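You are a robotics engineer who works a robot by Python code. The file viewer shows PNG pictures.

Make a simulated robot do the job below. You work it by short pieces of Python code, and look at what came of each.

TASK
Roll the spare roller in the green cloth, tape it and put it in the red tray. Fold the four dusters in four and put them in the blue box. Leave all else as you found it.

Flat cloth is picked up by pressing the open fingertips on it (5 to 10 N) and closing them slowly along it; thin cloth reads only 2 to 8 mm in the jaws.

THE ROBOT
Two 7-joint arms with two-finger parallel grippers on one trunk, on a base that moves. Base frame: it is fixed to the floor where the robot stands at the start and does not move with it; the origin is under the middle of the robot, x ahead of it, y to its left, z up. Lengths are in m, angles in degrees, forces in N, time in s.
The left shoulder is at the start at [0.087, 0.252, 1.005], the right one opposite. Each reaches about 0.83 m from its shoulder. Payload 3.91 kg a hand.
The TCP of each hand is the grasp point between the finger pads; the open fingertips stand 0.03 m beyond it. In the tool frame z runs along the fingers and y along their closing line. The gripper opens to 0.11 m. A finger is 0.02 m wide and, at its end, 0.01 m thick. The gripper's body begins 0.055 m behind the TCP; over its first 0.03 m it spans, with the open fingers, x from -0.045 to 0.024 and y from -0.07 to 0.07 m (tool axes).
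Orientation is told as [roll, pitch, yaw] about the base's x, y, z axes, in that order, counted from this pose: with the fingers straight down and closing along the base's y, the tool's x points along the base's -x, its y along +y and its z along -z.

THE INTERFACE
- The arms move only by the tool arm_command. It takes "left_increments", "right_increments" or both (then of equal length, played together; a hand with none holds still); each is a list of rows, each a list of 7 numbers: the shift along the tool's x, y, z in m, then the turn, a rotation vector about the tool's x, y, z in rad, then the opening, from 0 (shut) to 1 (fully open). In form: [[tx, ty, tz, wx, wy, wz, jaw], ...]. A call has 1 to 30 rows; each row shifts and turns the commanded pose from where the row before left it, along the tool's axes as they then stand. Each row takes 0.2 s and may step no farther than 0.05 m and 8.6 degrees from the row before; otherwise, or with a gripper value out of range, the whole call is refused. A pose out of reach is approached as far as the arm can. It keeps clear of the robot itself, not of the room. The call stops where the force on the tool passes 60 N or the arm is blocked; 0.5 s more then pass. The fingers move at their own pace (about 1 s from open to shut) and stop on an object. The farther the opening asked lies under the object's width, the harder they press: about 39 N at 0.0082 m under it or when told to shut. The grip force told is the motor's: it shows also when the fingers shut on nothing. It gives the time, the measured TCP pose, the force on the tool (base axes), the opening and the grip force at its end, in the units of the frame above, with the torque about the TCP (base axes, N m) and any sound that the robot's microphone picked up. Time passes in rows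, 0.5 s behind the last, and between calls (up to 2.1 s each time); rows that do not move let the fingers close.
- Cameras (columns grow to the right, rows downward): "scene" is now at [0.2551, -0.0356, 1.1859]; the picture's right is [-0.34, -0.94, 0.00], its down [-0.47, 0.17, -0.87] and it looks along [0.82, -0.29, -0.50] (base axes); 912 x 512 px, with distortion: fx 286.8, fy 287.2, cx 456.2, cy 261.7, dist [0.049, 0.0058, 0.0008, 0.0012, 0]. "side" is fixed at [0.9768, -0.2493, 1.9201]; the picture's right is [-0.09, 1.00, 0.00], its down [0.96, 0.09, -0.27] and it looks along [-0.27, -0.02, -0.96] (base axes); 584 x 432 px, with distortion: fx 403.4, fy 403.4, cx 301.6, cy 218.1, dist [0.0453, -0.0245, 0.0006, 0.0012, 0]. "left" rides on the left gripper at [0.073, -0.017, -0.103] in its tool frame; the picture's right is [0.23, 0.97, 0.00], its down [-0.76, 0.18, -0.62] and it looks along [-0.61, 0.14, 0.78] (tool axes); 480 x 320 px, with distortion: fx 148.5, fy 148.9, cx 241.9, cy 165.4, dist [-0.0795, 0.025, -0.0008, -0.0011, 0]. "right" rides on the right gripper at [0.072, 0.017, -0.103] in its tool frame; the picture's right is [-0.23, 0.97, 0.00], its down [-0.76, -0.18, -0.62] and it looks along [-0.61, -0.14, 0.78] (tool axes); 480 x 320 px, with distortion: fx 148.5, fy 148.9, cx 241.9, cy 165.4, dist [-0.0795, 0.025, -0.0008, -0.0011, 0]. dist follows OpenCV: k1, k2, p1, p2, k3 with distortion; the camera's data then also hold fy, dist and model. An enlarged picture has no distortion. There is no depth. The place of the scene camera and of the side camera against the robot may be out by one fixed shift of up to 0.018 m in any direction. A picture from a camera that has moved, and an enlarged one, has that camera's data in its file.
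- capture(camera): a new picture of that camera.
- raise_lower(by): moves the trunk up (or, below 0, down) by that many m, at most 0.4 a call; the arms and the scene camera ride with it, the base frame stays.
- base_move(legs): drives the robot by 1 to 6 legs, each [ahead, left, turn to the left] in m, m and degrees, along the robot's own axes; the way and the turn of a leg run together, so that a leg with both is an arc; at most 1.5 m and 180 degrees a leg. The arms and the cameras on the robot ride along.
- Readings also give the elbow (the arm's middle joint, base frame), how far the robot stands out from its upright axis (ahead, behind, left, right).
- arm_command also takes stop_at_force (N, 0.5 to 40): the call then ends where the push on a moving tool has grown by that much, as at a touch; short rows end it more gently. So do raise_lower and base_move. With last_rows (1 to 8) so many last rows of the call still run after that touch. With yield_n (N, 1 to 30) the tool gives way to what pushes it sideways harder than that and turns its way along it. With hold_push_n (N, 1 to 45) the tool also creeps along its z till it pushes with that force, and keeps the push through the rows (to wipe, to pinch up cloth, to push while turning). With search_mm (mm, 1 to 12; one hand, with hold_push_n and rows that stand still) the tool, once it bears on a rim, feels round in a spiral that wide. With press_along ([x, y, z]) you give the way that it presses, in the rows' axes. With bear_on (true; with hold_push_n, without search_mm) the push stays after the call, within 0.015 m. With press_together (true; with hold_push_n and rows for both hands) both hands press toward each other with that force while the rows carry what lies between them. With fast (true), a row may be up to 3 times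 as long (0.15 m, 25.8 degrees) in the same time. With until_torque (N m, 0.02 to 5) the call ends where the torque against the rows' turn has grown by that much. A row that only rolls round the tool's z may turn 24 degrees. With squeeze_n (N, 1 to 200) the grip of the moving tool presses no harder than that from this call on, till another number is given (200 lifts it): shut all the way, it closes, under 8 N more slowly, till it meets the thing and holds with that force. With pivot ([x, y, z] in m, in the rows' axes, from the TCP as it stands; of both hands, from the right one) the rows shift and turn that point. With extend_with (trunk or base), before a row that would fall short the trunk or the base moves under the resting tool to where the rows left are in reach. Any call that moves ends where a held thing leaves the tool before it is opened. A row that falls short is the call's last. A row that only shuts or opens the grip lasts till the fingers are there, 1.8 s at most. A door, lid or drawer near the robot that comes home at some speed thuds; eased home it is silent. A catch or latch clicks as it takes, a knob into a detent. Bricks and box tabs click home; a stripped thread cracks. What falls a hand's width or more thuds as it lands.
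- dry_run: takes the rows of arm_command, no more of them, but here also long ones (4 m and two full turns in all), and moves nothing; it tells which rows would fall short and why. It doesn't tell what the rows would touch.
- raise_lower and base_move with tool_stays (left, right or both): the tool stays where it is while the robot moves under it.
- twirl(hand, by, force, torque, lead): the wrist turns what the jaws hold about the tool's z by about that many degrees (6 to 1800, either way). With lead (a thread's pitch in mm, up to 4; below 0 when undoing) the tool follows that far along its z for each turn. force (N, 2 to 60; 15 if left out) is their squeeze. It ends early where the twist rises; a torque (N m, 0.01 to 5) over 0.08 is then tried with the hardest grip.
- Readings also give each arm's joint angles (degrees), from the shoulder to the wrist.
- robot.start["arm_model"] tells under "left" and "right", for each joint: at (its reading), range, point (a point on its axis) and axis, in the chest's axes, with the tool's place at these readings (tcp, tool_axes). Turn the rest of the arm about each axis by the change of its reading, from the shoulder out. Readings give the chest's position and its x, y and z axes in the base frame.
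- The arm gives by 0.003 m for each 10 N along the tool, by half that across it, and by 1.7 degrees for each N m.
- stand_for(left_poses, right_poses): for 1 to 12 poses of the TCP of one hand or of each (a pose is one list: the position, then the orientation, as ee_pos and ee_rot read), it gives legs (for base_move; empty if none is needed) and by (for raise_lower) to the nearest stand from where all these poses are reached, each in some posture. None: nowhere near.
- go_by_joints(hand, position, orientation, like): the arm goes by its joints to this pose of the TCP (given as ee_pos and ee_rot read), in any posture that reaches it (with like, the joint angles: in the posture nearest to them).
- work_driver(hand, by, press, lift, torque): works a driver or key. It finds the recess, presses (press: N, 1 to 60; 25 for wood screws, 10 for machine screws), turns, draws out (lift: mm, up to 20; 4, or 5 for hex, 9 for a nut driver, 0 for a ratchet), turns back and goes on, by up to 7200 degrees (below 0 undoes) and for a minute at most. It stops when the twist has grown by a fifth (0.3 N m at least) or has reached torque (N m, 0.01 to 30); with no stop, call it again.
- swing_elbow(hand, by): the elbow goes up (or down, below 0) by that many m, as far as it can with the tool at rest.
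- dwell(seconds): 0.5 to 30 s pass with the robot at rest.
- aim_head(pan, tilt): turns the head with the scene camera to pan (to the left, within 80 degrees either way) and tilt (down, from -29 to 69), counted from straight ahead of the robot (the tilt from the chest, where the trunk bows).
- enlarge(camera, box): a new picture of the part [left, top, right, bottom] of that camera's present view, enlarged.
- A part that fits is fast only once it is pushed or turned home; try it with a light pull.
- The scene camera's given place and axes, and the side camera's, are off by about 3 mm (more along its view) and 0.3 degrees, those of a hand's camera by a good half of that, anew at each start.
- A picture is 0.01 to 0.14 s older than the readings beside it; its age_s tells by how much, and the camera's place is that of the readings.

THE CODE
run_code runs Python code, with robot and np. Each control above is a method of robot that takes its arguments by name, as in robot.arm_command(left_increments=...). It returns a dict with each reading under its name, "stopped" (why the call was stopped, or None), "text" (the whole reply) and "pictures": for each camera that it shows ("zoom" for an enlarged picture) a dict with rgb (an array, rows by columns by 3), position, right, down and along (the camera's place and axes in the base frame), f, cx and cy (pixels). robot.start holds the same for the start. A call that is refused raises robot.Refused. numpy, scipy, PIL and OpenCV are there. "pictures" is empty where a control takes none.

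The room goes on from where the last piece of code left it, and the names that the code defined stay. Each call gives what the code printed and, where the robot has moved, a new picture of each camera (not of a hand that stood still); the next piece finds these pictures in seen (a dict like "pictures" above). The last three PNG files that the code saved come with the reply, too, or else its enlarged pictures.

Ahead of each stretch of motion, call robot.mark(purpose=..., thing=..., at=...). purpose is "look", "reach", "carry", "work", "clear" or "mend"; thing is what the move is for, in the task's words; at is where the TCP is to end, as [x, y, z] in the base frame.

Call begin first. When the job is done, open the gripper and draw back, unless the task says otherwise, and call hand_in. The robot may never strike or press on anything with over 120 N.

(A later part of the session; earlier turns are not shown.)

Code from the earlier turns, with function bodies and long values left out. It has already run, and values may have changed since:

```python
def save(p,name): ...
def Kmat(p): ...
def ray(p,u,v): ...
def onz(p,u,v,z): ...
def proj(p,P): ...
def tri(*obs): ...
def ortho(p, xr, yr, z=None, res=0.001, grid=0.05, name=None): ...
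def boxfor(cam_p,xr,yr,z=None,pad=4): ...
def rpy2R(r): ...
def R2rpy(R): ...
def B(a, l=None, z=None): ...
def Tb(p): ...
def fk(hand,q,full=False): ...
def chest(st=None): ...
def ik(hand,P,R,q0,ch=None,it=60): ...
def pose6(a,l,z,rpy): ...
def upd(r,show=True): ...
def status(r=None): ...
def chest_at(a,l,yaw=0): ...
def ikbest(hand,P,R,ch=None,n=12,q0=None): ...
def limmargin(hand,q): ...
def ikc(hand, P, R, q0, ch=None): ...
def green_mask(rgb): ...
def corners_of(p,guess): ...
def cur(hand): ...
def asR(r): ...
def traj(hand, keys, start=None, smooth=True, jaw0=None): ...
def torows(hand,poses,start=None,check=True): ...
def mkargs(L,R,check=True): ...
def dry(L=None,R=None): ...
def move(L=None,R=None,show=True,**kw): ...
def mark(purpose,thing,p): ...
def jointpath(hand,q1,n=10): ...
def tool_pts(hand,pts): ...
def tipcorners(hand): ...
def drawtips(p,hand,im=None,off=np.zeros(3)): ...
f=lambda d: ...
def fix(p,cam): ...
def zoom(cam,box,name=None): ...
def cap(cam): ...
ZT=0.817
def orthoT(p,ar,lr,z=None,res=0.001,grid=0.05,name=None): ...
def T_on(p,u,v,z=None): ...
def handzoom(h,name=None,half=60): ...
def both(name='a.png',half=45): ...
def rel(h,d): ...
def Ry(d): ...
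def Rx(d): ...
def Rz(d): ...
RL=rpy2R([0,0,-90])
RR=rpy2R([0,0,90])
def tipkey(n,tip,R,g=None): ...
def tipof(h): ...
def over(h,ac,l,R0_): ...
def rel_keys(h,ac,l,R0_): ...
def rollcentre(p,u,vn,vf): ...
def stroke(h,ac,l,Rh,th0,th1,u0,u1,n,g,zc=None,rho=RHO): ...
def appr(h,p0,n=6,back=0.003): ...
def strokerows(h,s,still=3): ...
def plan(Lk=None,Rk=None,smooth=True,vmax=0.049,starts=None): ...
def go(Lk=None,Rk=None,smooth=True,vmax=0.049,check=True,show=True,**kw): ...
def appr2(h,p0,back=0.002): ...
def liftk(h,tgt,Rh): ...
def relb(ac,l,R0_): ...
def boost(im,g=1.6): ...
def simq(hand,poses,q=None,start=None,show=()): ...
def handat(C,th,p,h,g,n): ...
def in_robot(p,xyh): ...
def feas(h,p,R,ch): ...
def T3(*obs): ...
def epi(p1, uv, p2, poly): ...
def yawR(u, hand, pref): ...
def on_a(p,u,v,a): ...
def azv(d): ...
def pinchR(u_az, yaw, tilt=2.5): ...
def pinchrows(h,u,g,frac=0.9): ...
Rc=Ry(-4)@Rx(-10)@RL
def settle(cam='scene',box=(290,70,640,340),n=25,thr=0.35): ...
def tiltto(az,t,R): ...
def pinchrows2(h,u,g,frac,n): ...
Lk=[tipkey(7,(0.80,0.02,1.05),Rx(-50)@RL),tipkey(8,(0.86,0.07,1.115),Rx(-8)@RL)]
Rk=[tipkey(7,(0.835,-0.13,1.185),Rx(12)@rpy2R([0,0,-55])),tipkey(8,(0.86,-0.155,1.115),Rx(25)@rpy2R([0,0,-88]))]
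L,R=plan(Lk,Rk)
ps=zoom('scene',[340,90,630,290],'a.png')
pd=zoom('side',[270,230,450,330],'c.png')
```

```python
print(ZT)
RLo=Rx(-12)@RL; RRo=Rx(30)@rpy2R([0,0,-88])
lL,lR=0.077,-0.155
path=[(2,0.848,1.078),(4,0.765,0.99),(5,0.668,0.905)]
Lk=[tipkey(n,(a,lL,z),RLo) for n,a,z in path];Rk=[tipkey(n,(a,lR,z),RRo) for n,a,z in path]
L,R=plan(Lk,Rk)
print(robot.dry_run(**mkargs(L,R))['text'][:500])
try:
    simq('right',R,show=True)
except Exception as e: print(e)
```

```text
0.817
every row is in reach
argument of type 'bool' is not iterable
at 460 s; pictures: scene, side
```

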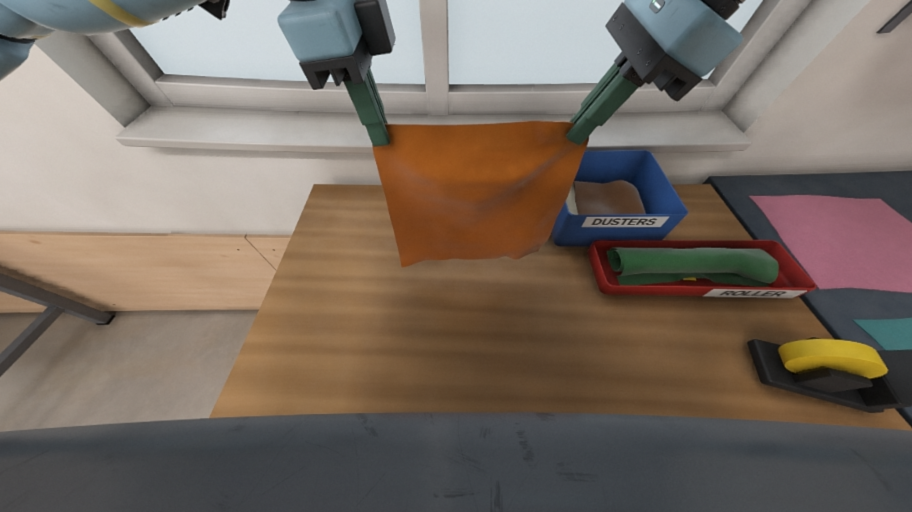

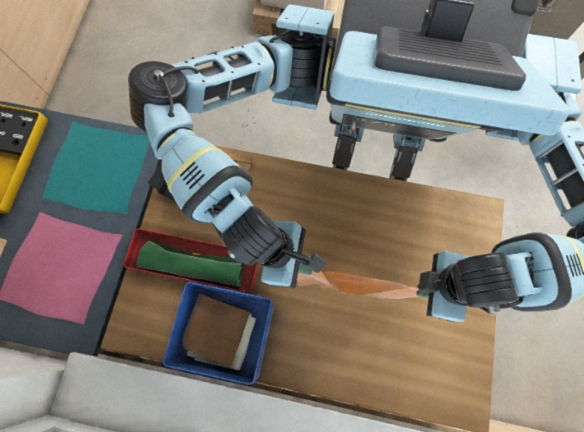

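```python
mark('work','orange duster',Rk[-1][1])
r=go(Lk,Rk)
```

```text
t=462.8 stopped=None
 L T[0.6664 0.0829 0.9354] rpyT[ -0.3 -12.  -90. ] F[-0.5  0.1 -0.1] gap 0.0019 grip 39 q[ 99  41 -85 140  78 -84   8]
 R T[ 0.6682 -0.1706  0.9311] rpyT[  0.9  30.  -87.7] F[ 0.1 -1.1 -0.7] gap 0.0022 grip 39 q[ 128   62 -122  144   84  -44  166]
  >> left joints allow a turn about the tool's z of: [180.0, -170.0] | right joints allow a turn about the tool's z of: [0.0, -340.0] | stops so far: 1, the hardest at 63 N
at 463 s; pictures: scene, right, left, side
```

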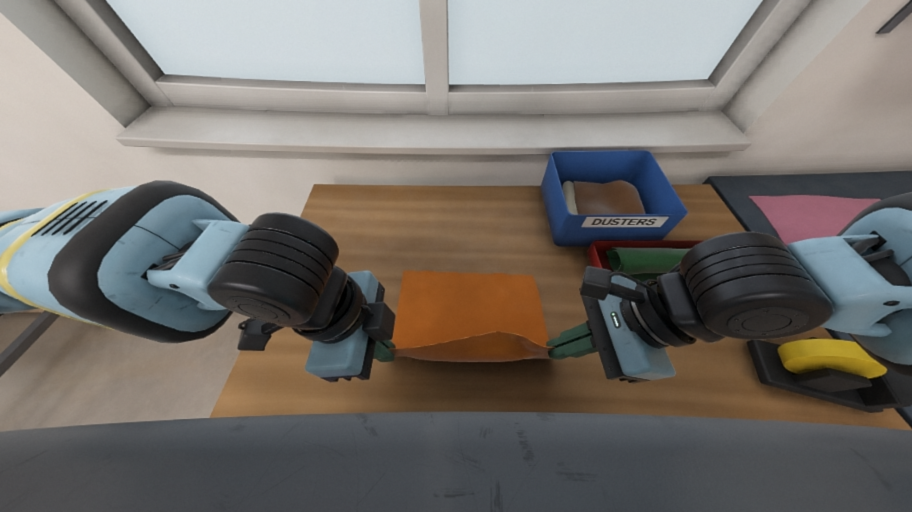

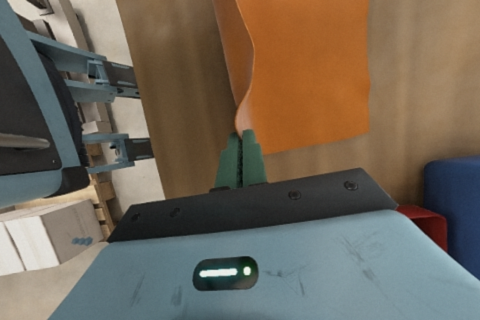

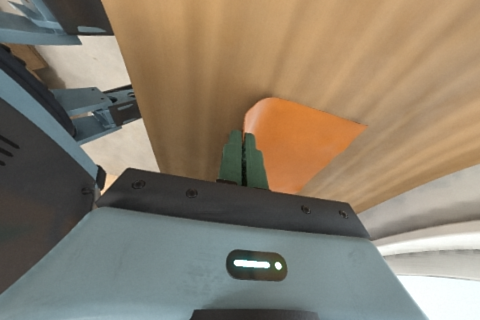

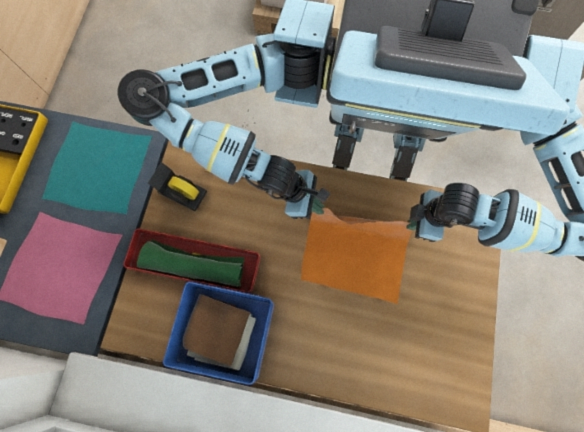

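```python
ps=zoom('scene',[340,230,640,410],'a.png');pd=zoom('side',[270,180,450,320],'b.png')
print(tipof('left'),tipof('right'))
```

```text
[0.6663 0.0767 0.9061] [ 0.668  -0.1556  0.9051]
at 463 s; pictures: a.png, b.png
```

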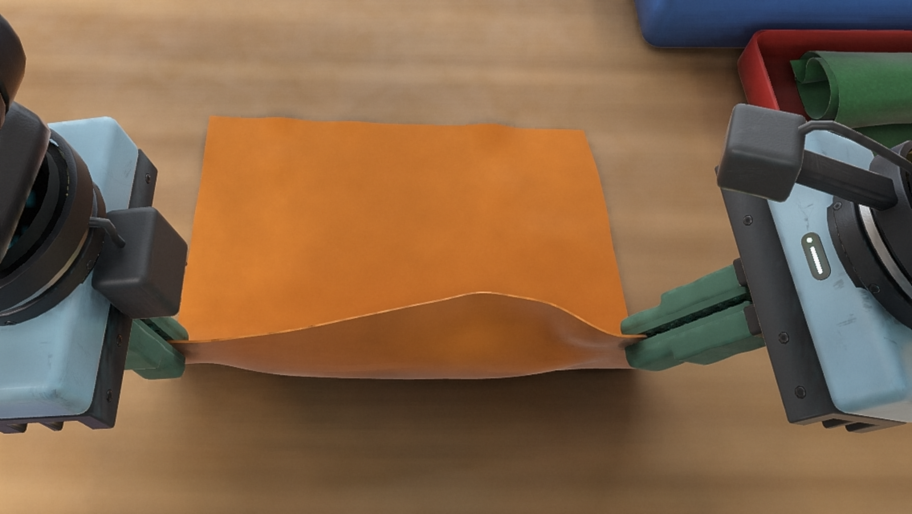

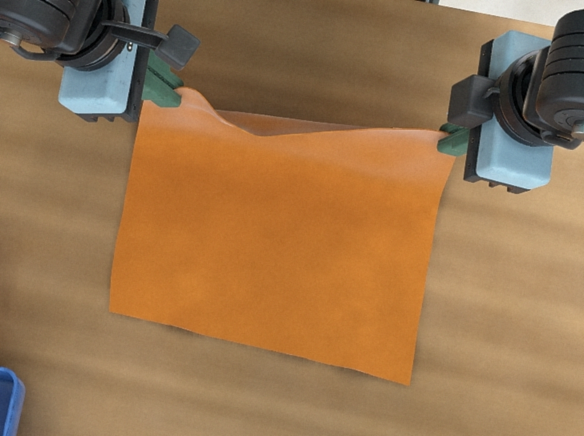

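```python
print(T3((ps,209,117),(pd,411,385)),T_on(ps,209,117),T_on(pd,411,385))
print(T3((ps,584,130),(pd,110,311)),T_on(ps,584,130),T_on(pd,110,311))
print(T_on(ps,184,300),T_on(ps,622,300))
```

```text
(array([0.859 , 0.0913, 0.8186]), [0.0004, 0.0004]) [0.8594 0.0911 0.818 ] [0.8589 0.0918 0.818 ]
(array([ 0.8485, -0.1752,  0.8211]), [0.0006, 0.0006]) [ 0.8503 -0.1767  0.818 ] [ 0.8483 -0.1747  0.818 ]
[0.7229 0.0912 0.818 ] [ 0.7249 -0.1822  0.818 ]
at 463 s; pictures: none, as the robot has not moved
```

```python
Lk=[tipkey(3,(0.737,0.077,0.915),RLo),tipkey(3,(0.803,0.078,0.885),RLo),tipkey(2,(0.828,0.078,0.853),RLo),tipkey(2,(0.835,0.078,0.834),RLo)]
Rk=[tipkey(3,(0.733,-0.154,0.915),RRo),tipkey(3,(0.795,-0.152,0.885),RRo),tipkey(2,(0.819,-0.151,0.854),RRo),tipkey(2,(0.826,-0.151,0.836),RRo)]
mark('work','orange duster',Rk[-1][1])
r=go(Lk,Rk)
```

```text
t=465.6 stopped=None
 L T[0.8352 0.0848 0.8638] rpyT[  0.  -12.  -90.1] F[-0.5  0.6  3.2] gap 0.0019 grip 39 q[ 96  34 -86 102  78 -76 -23]
 R T[ 0.8256 -0.1668  0.8621] rpyT[  1.4  30.1 -87.4] F[ 0.  -1.2 -0.5] gap 0.0022 grip 39 q[ 116   47 -117  107  105  -40  136]
  >> left joints allow a turn about the tool's z of: [150.0, -200.0] | right joints allow a turn about the tool's z of: [60.0, -310.0] | stops so far: 1, the hardest at 63 N
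at 466 s; pictures: scene, right, left, side
```

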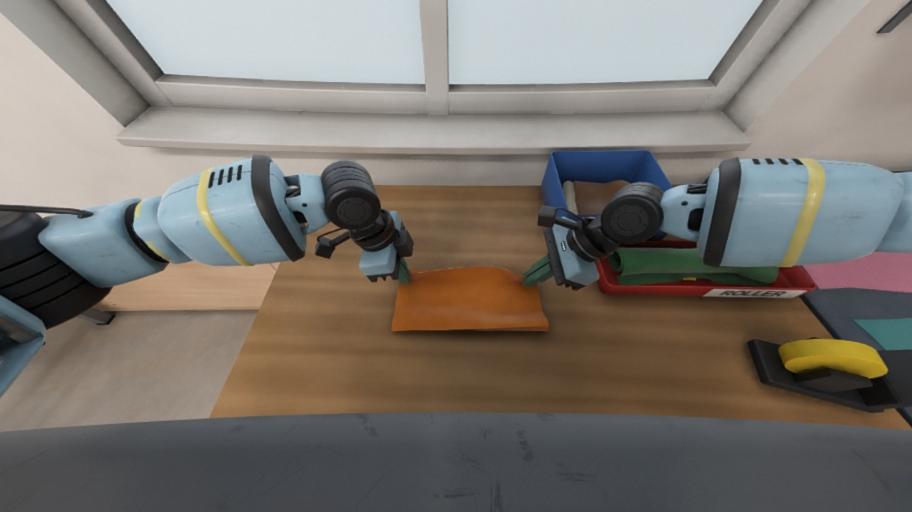

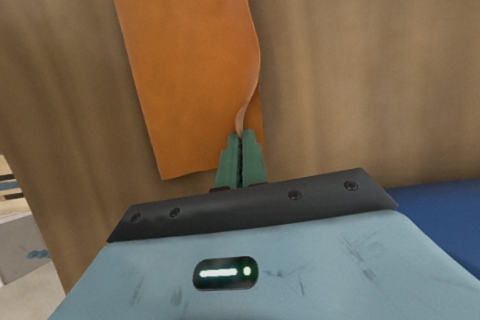

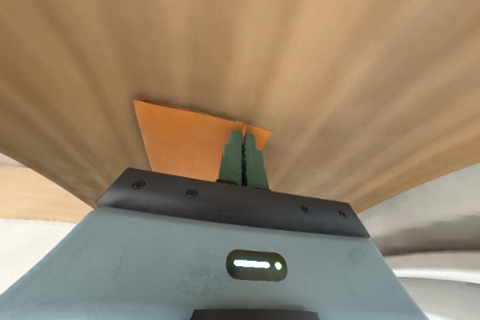

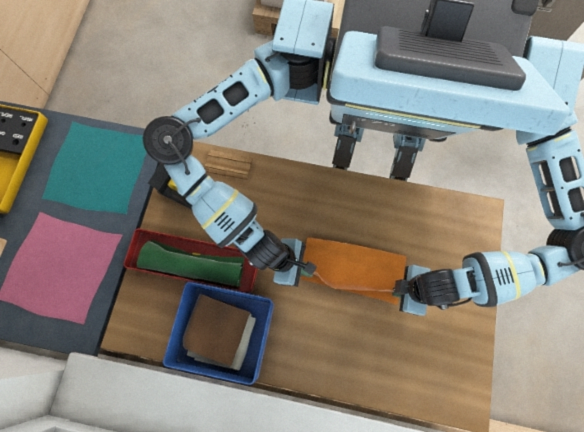

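```python
ps=zoom('scene',[340,215,640,385],'a.png');pd=zoom('side',[270,200,450,330],'b.png');pr=zoom('right',[150,10,350,170],'c.png')
print(tipof('left'),tipof('right'))
```

```text
[0.8352 0.0785 0.8345] [ 0.8256 -0.1518  0.8362]
at 466 s; pictures: a.png, b.png, c.png
```

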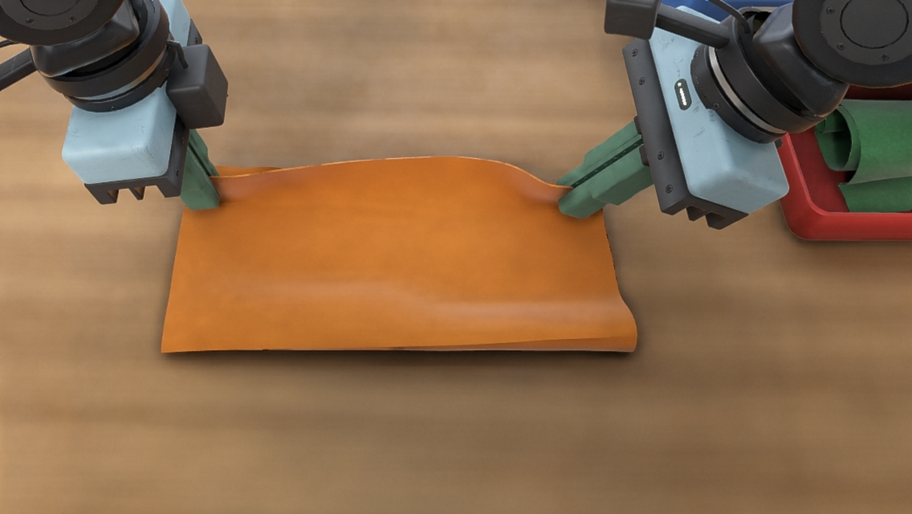

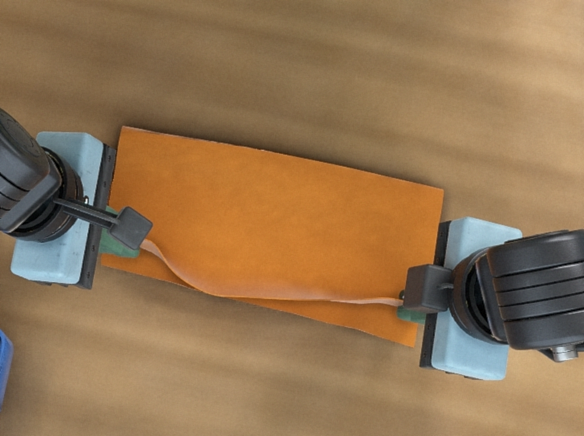

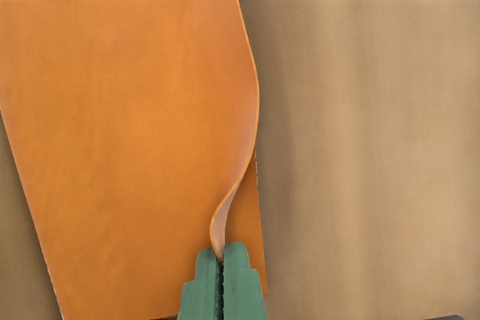

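```python
PL,_=cur('left');PR,_=cur('right')
d1=np.array([0.008,0,0.001]);
Lk=[(2,PL+d1,None,0.03),(2,PL+d1+np.array([0.004,0.005,0.04]),None,0.036)]
Rk=[(2,PR+d1,None,0.03),(2,PR+d1+np.array([0.002,-0.015,0.04]),None,0.036)]
mark('clear','orange duster',Rk[-1][1])
r=go(Lk,Rk)
```

```text
t=467.0 stopped=None
 L T[0.8471 0.0899 0.9043] rpyT[  0.  -12.  -90.1] F[-0.4  0.1  0.2] gap 0.0358 grip 0 q[ 99  34 -83 102  83 -80 -24]
 R T[ 0.8351 -0.1816  0.9031] rpyT[  1.4  30.1 -87.4] F[-0.1 -1.2 -0.5] gap 0.0362 grip 0 q[ 120   50 -114  108  109  -46  134]
  >> left joints allow a turn about the tool's z of: [140.0, -200.0] | right joints allow a turn about the tool's z of: [60.0, -310.0] | stops so far: 1, the hardest at 63 N
at 467 s; pictures: scene, right, left, side
```

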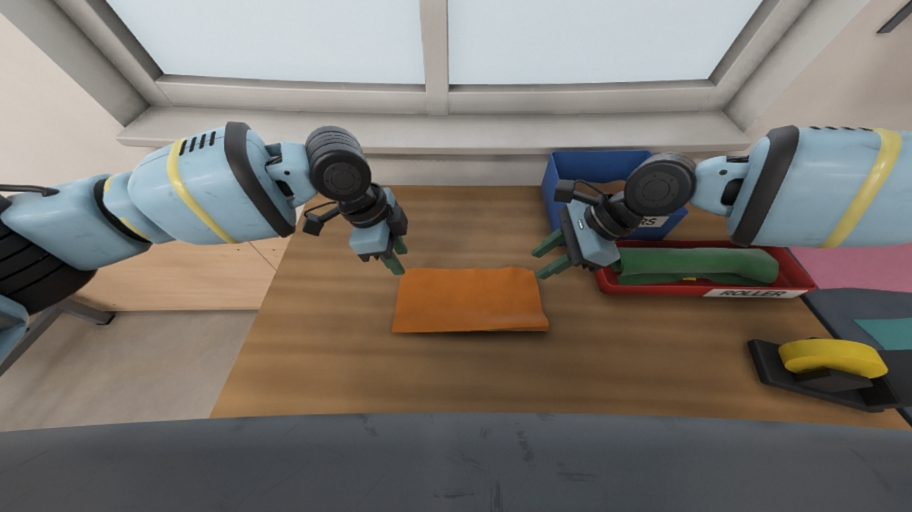

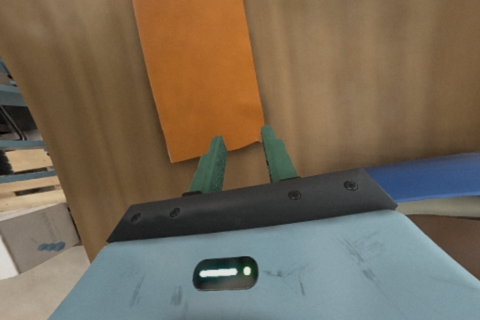

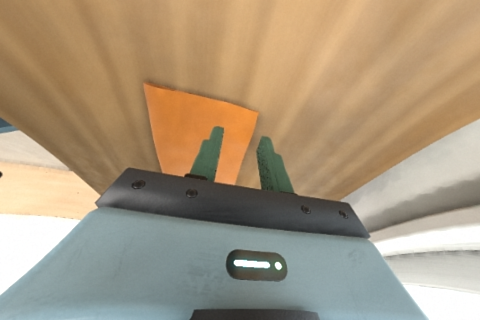

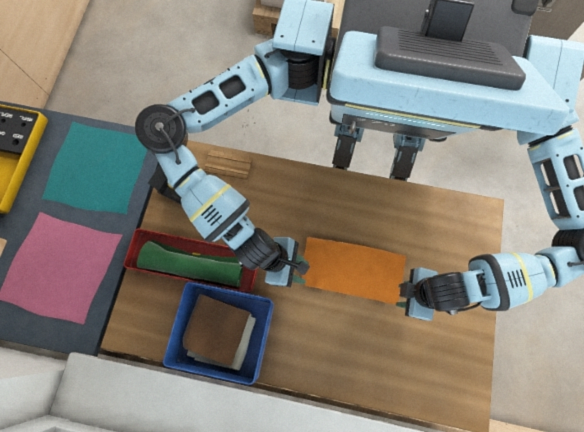

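```python
ps=zoom('scene',[340,215,640,385],'a.png');pd=zoom('side',[270,200,450,330],'b.png');pr=zoom('right',[130,10,350,190],'c.png')
```

```text
at 467 s; pictures: a.png, b.png, c.png
```

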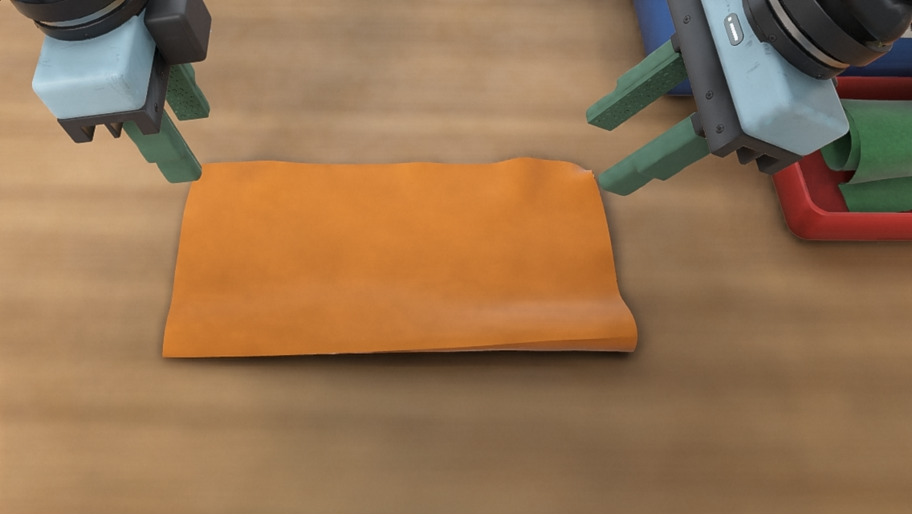

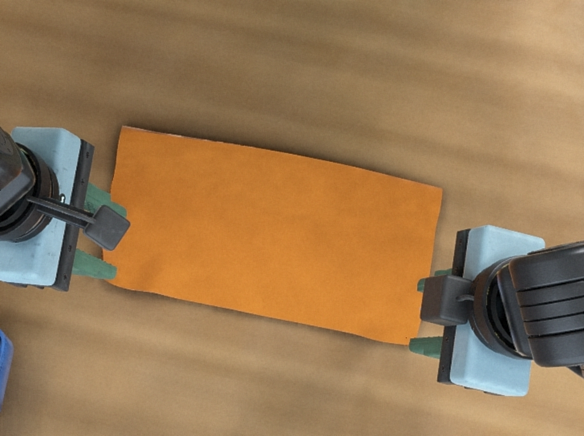

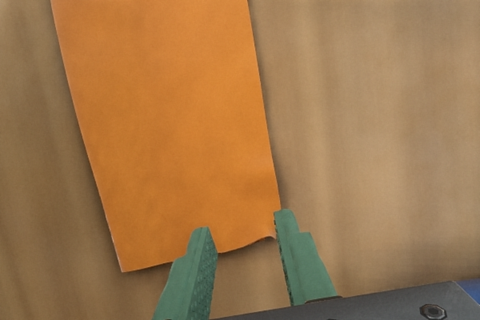

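```python
print('creaseL',T3((ps,163,357),(pd,442,188)))
print('creaseR',T3((ps,635,351),(pd,122,126)))
print('creaseR top',T_on(ps,600,340,0.835), T_on(ps,600,351,0.825))
print('farR',T_on(ps,592,172,0.822),T_on(pr,275,237,0.822),'farL',T_on(ps,204,163,0.821))
a=zoom('scene',[495,245,575,295],'a.png');b=zoom('right',[230,105,290,165],'b.png')
```

```text
creaseL (array([0.7257, 0.0953, 0.8184]), [0.0003, 0.0003])
creaseR (array([ 0.7284, -0.1821,  0.8266]), [0.0006, 0.0006])
creaseR top [ 0.7314 -0.1608  0.835 ] [ 0.7287 -0.1626  0.825 ]
farR [ 0.856  -0.1772  0.822 ] [ 0.8565 -0.1708  0.822 ] farL [0.862  0.0851 0.821 ]
at 467 s; pictures: a.png, b.png
```

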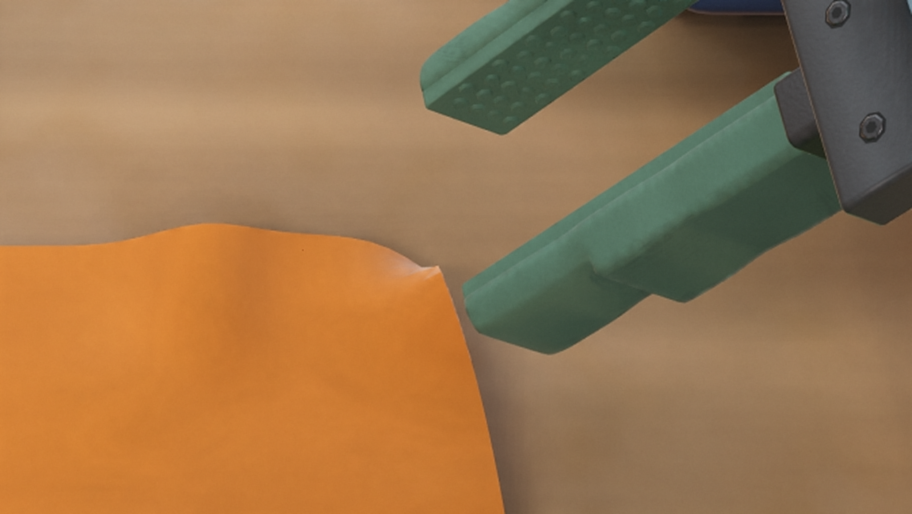

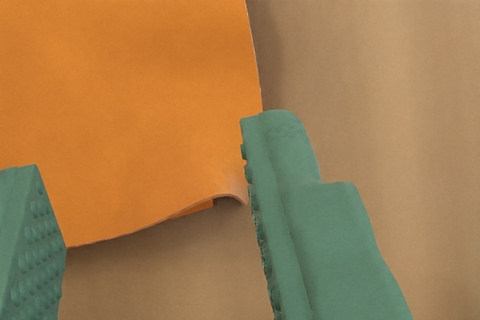

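```python
Lk=[tipkey(8,(0.79,-0.01,0.885),Ry(-2)@Rx(-11)@RL,0.036),tipkey(8,(0.741,-0.125,0.872),Rc,0.036),tipkey(7,(0.738,-0.140,0.8255),Rc,0.036)]
Rk=[(8,(0.81,-0.235,0.99),Rx(38)@rpy2R([0,0,-26]),0.045),(8,(0.79,-0.285,1.025),Rx(50)@rpy2R([0,0,36]),0.055),(7,(0.785,-0.30,1.03),Rx(60)@RR,0.055)]
L,R=plan(Lk,Rk);print(len(L))
print(robot.dry_run(**mkargs(L,R))['text'][:400])
print(np.round([l[0]+0.03*l[1][:,2] for l in L][-9:],3))
mark('reach','orange duster',Lk[-1][1])
r=go(Lk,Rk)
```

```text
23
every row is in reach
[[ 0.743 -0.119  0.875]
 [ 0.741 -0.125  0.872]
 [ 0.74  -0.129  0.869]
 [ 0.74  -0.132  0.864]
 [ 0.739 -0.135  0.858]
 [ 0.739 -0.137  0.851]
 [ 0.738 -0.139  0.843]
 [ 0.738 -0.14   0.834]
 [ 0.738 -0.14   0.826]]
t=471.9 stopped=None
 L T[ 0.7366 -0.1351  0.8548] rpyT[  4.2  -9.7 -90.7] F[-0.2  0.3  2.1] gap 0.0358 grip 0 q[ 96   0 -93  96  66 -80   7]
 R T[ 0.7853 -0.2993  1.0301] rpyT[ -0.6 -59.6  90.3] F[-0.2 -1.9 -0.8] gap 0.0554 grip 0 q[104  81 -85 111 144 -61 -78]
  >> left joints allow a turn about the tool's z of: [180.0, -200.0] | right joints allow a turn about the tool's z of: [250.0, -90.0] | stops so far: 1, the hardest at 63 N
at 472 s; pictures: scene, right, left, side
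```

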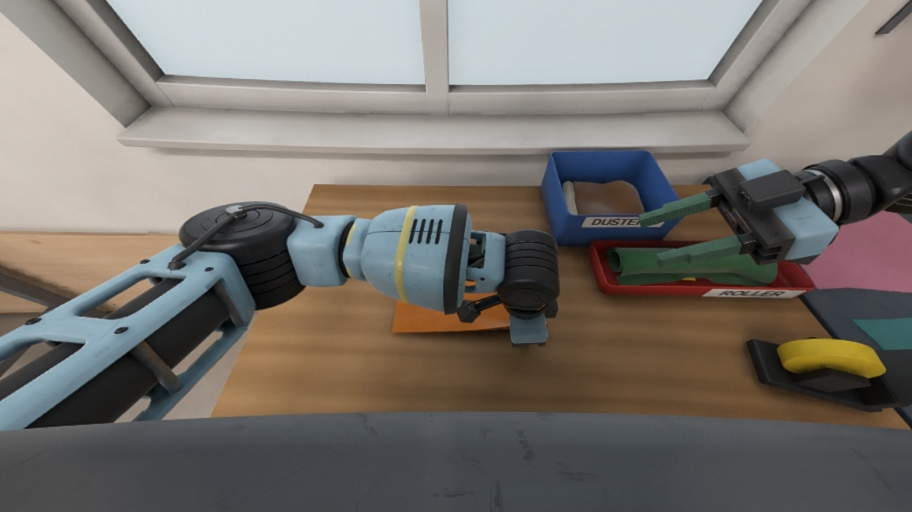

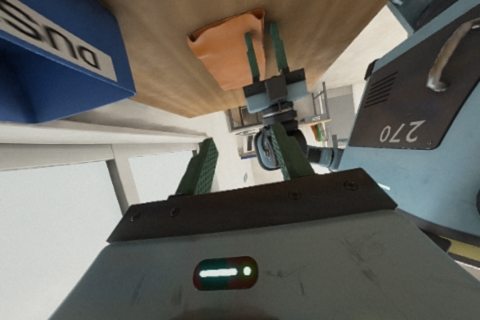

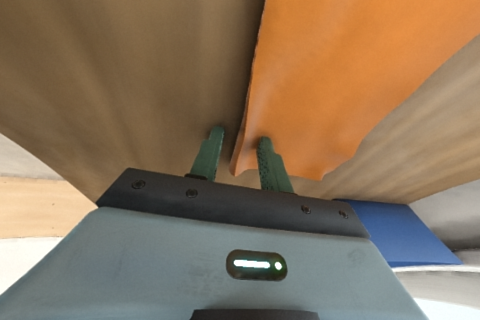

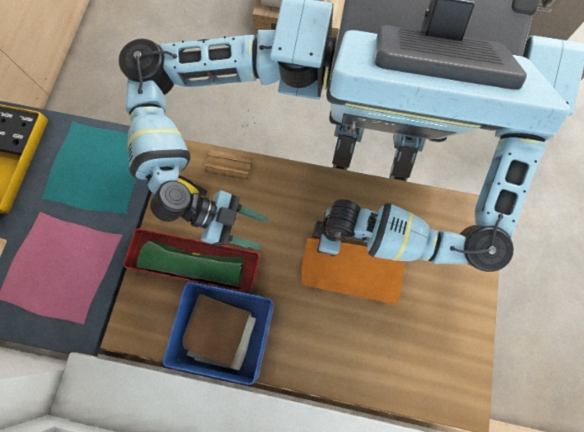

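```python
ps=zoom('scene',[450,260,600,360],'a.png');pl=zoom('left',[160,70,320,180],'b.png');pr=zoom('right',[200,110,320,200],'c.png')
print(tipof('left'))
```

```text
[ 0.7387 -0.1402  0.8253]
at 472 s; pictures: a.png, b.png, c.png
```

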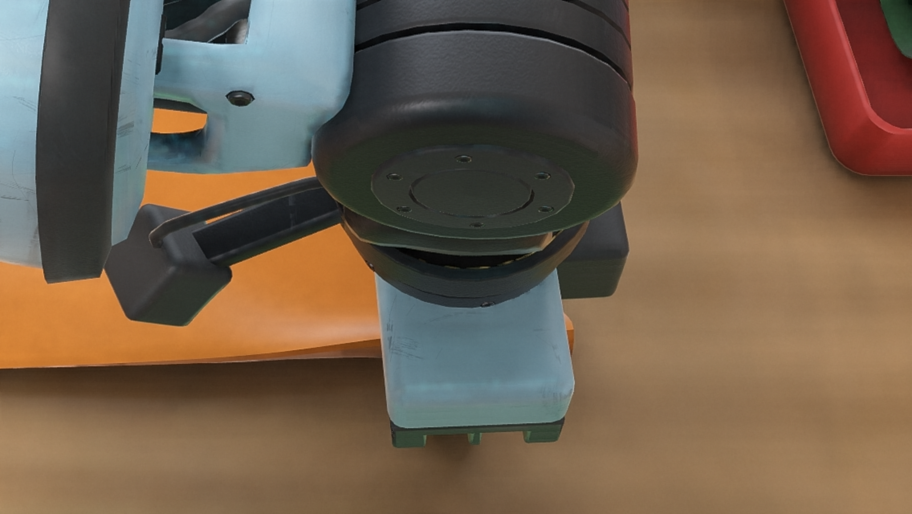

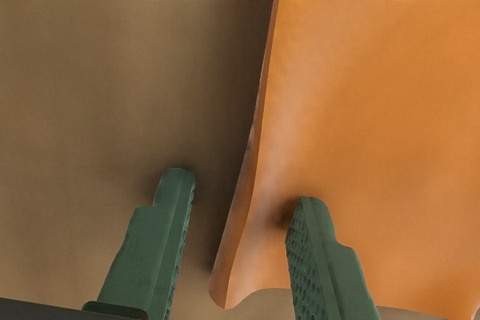

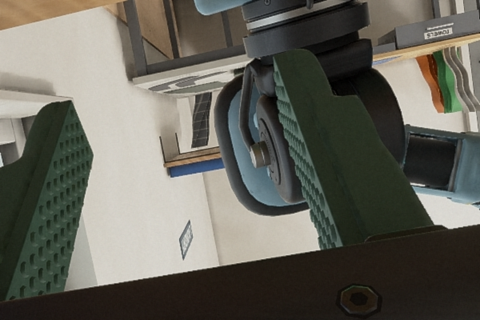

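```python
mark('reach','orange duster',cur('left')[0]+np.array([0.012,0,-0.004]))
r=move(traj('left',[(1,None,None,0.036)])+pinchrows('left',azv(0),0.036,0.8),None,hold_push_n=5)
pl=zoom('left',[160,70,320,180],'b.png');pr=zoom('right',[180,0,320,100],'c.png');print(tipof('left'))
```

```text
t=473.8 stopped=None
 L T[ 0.7505 -0.1354  0.8546] rpyT[  4.1  -9.7 -90.8] F[-1.6  0.7  5.3] gap 0.0042 grip 5 q[ 96   0 -93  94  67 -79   4]
 R T[ 0.7853 -0.299   1.0301] rpyT[ -0.2 -59.6  89.8] F[-0.2 -2.  -0.8] gap 0.0554 grip 0 q[104  81 -85 111 144 -61 -77]
  >> left joints allow a turn about the tool's z of: [180.0, -200.0] | stops so far: 1, the hardest at 63 N
[ 0.7526 -0.1404  0.8251]
at 474 s; pictures: scene, left, side, b.png, c.png
```

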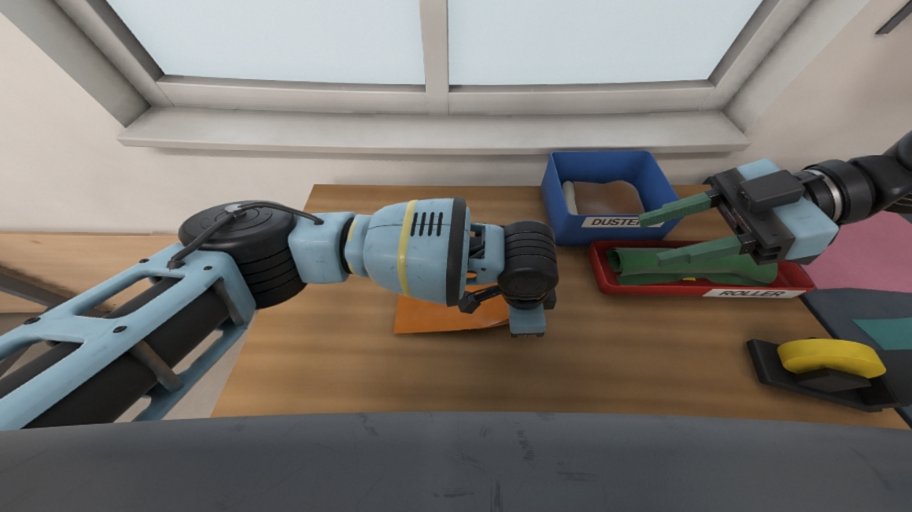

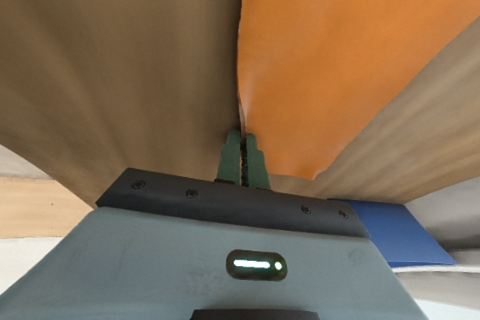

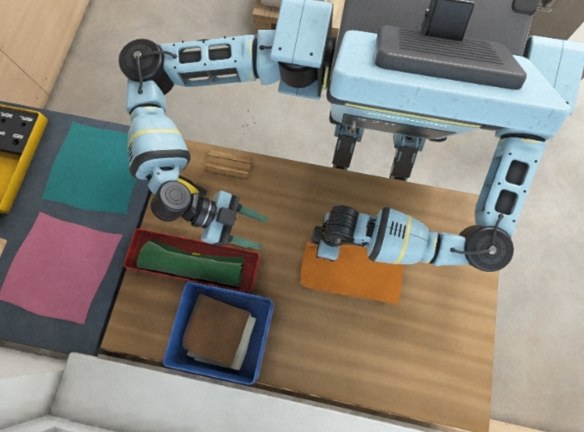

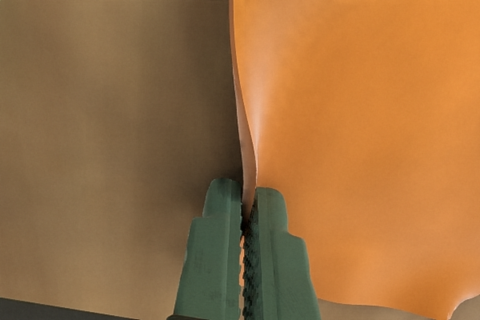

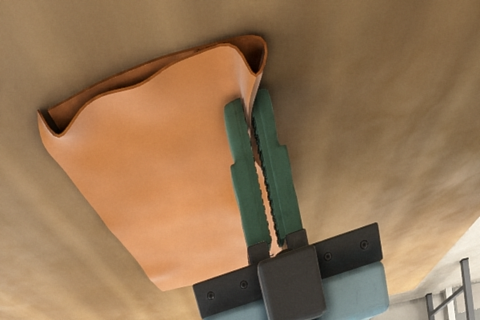

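```python
r=upd(robot.dwell(seconds=0.5))
```

```text
t=474.3 stopped=None
 L T[ 0.7504 -0.1353  0.8546] rpyT[  4.1  -9.7 -90.8] F[-1.3  0.6  4.7] gap 0.0042 grip 5 q[ 96   0 -93  94  67 -79   4]
 R T[ 0.7851 -0.2991  1.0302] rpyT[ -0.2 -59.6  89.8] F[-0.2 -1.9 -0.9] gap 0.0554 grip 0 q[104  81 -85 111 144 -61 -77]
at 474 s; pictures: scene, side
```

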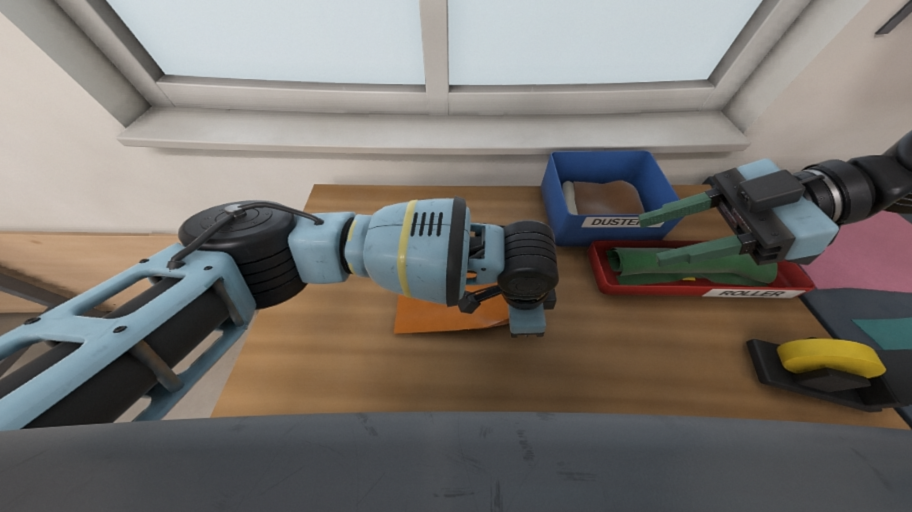

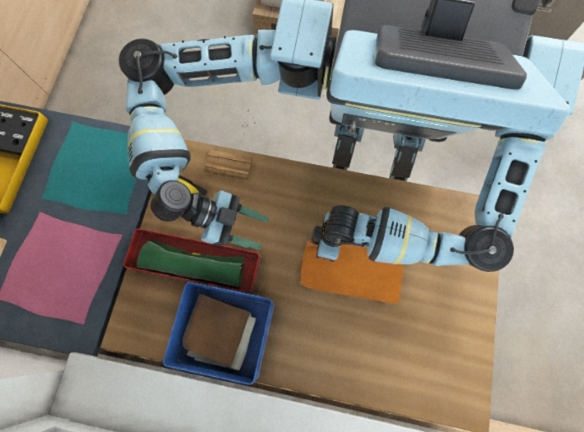

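```python
Lk=[tipkey(3,(0.76,-0.135,0.885),Rx(-15)@RL)]
mark('carry','orange duster',tipkey(4,(0.785,-0.105,1.0),Rx(-30)@RL)[1])
r=go(Lk,None)
pl=zoom('left',[160,70,320,180],'b.png');pr=zoom('right',[170,0,320,130],'c.png')
```

```text
t=475.4 stopped=None
 L T[ 0.7606 -0.1267  0.9123] rpyT[  0.3 -15.2 -90. ] F[-0.3  0.  -0.4] gap 0.0022 grip 39 q[ 98   4 -85  97  74 -80   1]
 R T[ 0.7853 -0.2991  1.0302] rpyT[ -0.2 -59.6  89.8] F[-0.3 -2.  -0.8] gap 0.0554 grip 0 q[104  81 -85 111 144 -61 -77]
  >> left joints allow a turn about the tool's z of: [170.0, -190.0] | stops so far: 1, the hardest at 63 N
at 475 s; pictures: scene, left, side, b.png, c.png
```

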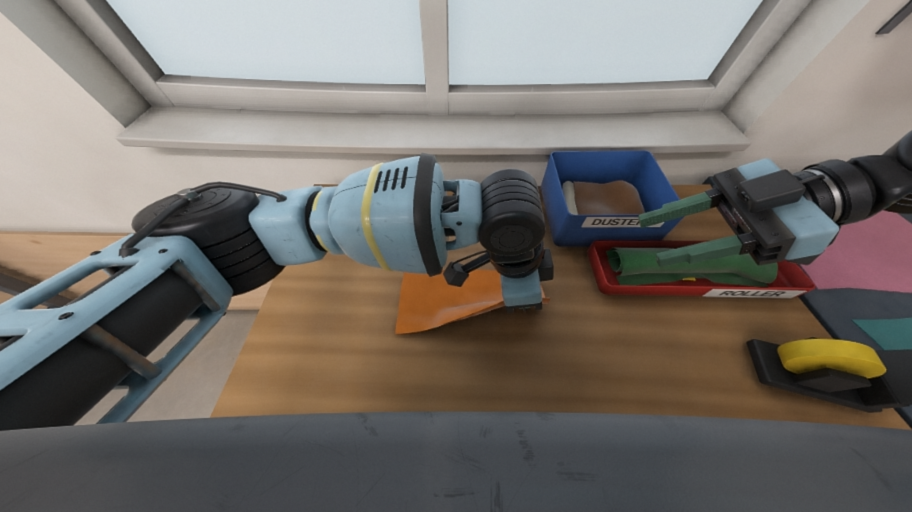

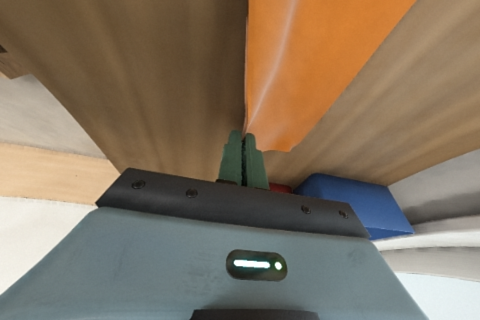

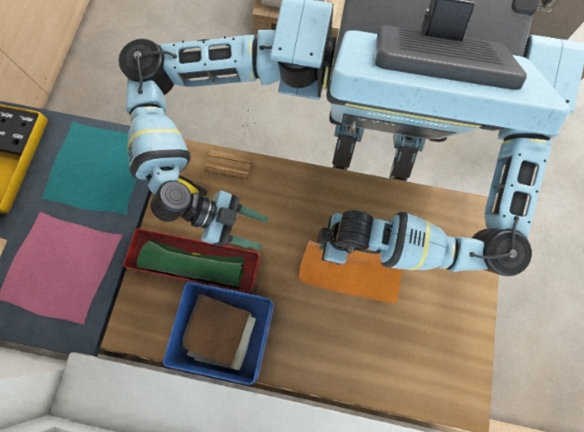

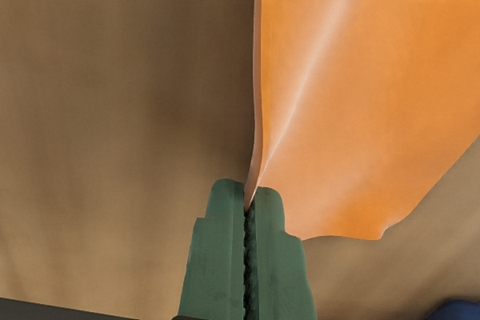

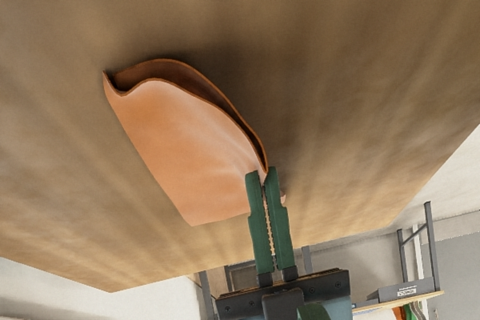

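```python
Lk=[tipkey(5,(0.785,-0.105,1.0),Rx(-30)@RL)]
r=go(Lk,None)
```

```text
t=476.9 stopped=None
 L T[ 0.7845 -0.0899  1.0261] rpyT[ -0.2 -30.  -89.8] F[-0.8  0.3 -0.2] gap 0.0022 grip 40 q[101  15 -71 106  84 -78  -3]
 R T[ 0.7852 -0.2989  1.0306] rpyT[ -0.2 -59.6  89.8] F[-0.4 -1.7 -0.9] gap 0.0554 grip 0 q[104  81 -85 111 144 -61 -77]
  >> left joints allow a turn about the tool's z of: [170.0, -190.0] | stops so far: 1, the hardest at 63 N
at 477 s; pictures: scene, left, side
```

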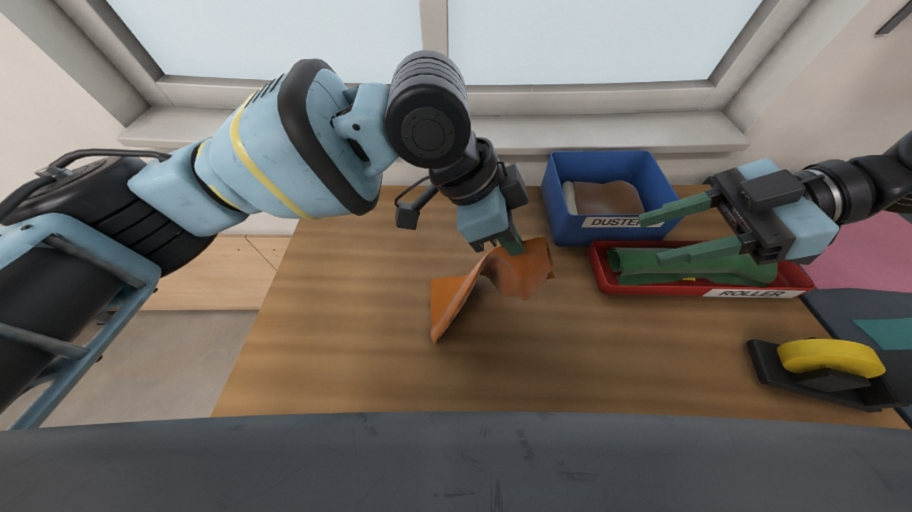

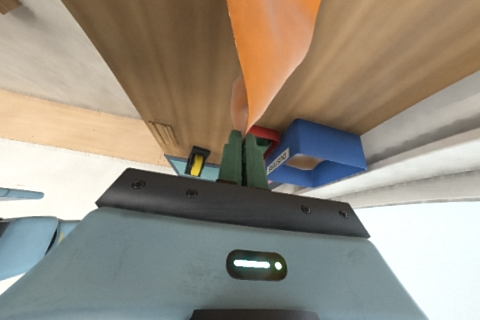

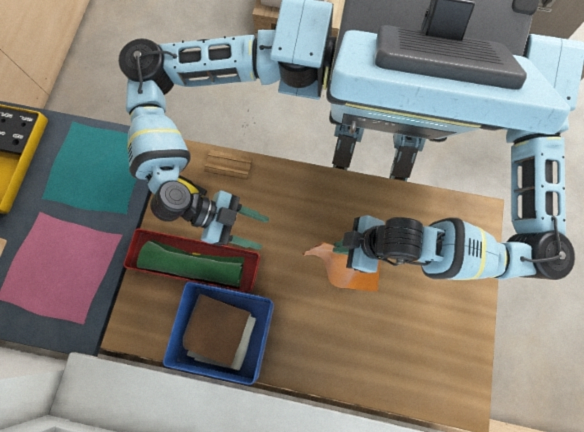

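```python
ps=zoom('scene',[490,215,600,305],'a.png');pr=zoom('right',[205,55,285,155],'b.png');pd=zoom('side',[295,228,351,270],'c.png')
print(tipof('left'))
```

```text
[ 0.7844 -0.1049  1.0001]
at 478 s; pictures: a.png, b.png, c.png
```

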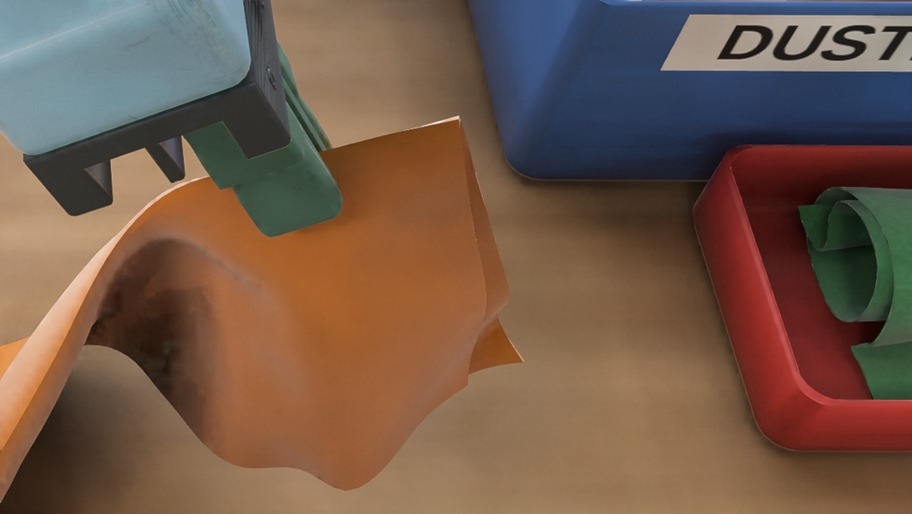

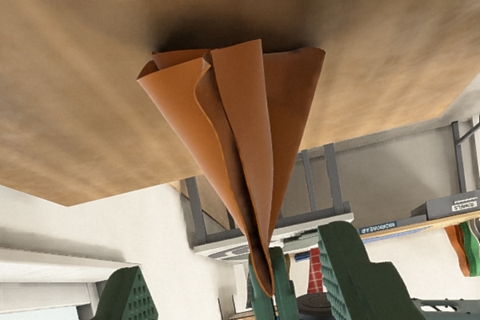

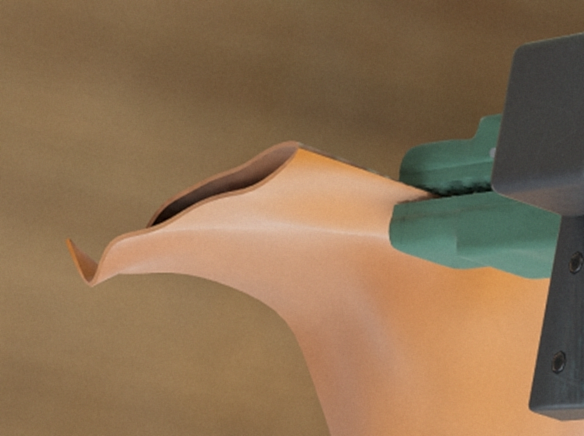

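```python
print('top',T3((ps,460,118),(pr,272,297),(pd,298,146)))
print('c near',T3((ps,468,384),(pr,211,51)))
print('c far',T3((ps,523,361),(pr,204,57),(pd,68,240)))
def match(curveA,pa,curveB,pb):
    cb=np.array(curveB,float);t=np.linspace(0,len(cb)-1,80);cbi=np.stack([np.interp(t,range(len(cb)),cb[:,i]) for i in range(2)],1)
    for u,v in curveA:
        res=[T3((pa,u,v),(pb,x,y)) for x,y in cbi]
        k=int(np.argmin([max(e) for _,e in res]));print((u,v),np.round(res[k][0],4),np.round(res[k][1],4),cbi[k].round())
print('far layer');match([(472,165),(488,225),(507,290),(497,318)],ps,[(272,297),(258,275),(247,240),(234,190),(218,140),(196,95),(205,70),(204,57)],pr)
print('near layer');match([(465,170),(474,235),(485,295),(476,345)],ps,[(272,297),(268,270),(258,230),(246,180),(234,135),(220,95),(211,51)],pr)
```

```text
top (array([ 0.7791, -0.1366,  1.0281]), [0.0006, 0.0018, 0.0021])
c near (array([ 0.7846, -0.173 ,  0.8983]), [0.0005, 0.0005])
c far (array([ 0.7877, -0.1869,  0.9067]), [0.0006, 0.0006, 0.0006])
far layer
(472, 165) [ 0.7844 -0.147   1.0031] [0.0001 0.0001] [252. 257.]
(488, 225) [ 0.7859 -0.1581  0.977 ] [0.0002 0.0002] [240. 212.]
(507, 290) [ 0.7893 -0.1734  0.9417] [0.0001 0.0001] [218. 141.]
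(497, 318) [ 0.7953 -0.178   0.9183] [0.0002 0.0002] [196.  94.]
near layer
(465, 170) [ 0.7769 -0.1421  1.0106] [0.0001 0.0001] [267. 267.]
(474, 235) [ 0.7783 -0.1517  0.9827] [0. 0.] [256. 220.]
(485, 295) [ 0.7797 -0.1624  0.9535] [0. 0.] [242. 165.]
(476, 345) [ 0.7834 -0.1687  0.9226] [0.0001 0.0001] [223. 104.]
at 478 s; pictures: none, as the robot has not moved
```

```python
Rg=Rx(72)@RR
Rk=[tipkey(4,(0.783,-0.19,0.975),Rg,0.055),tipkey(3,(0.783,-0.136,0.957),Rg,0.055)]
mark('reach','orange duster',Rk[-1][1])
r=go(None,Rk)
ps=zoom('scene',[490,215,600,305],'a.png');pr=zoom('right',[170,50,320,180],'b.png');pd=zoom('side',[285,222,351,272],'c.png')
```

```text
t=479.8 stopped=None
 L T[ 0.785  -0.09    1.0258] rpyT[ -0.2 -29.9 -89.8] F[-0.9  0.2 -0.2] gap 0.0022 grip 39 q[101  15 -72 106  84 -78  -3]
 R T[ 0.7831 -0.1642  0.9666] rpyT[  0.8 -72.   89.5] F[-0.5 -2.5 -0.8] gap 0.0554 grip 0 q[ 86  65 -82 115 147 -39 -85]
  >> right joints allow a turn about the tool's z of: [270.0, -100.0] | stops so far: 1, the hardest at 63 N
at 480 s; pictures: scene, right, side, a.png, b.png, c.png
```

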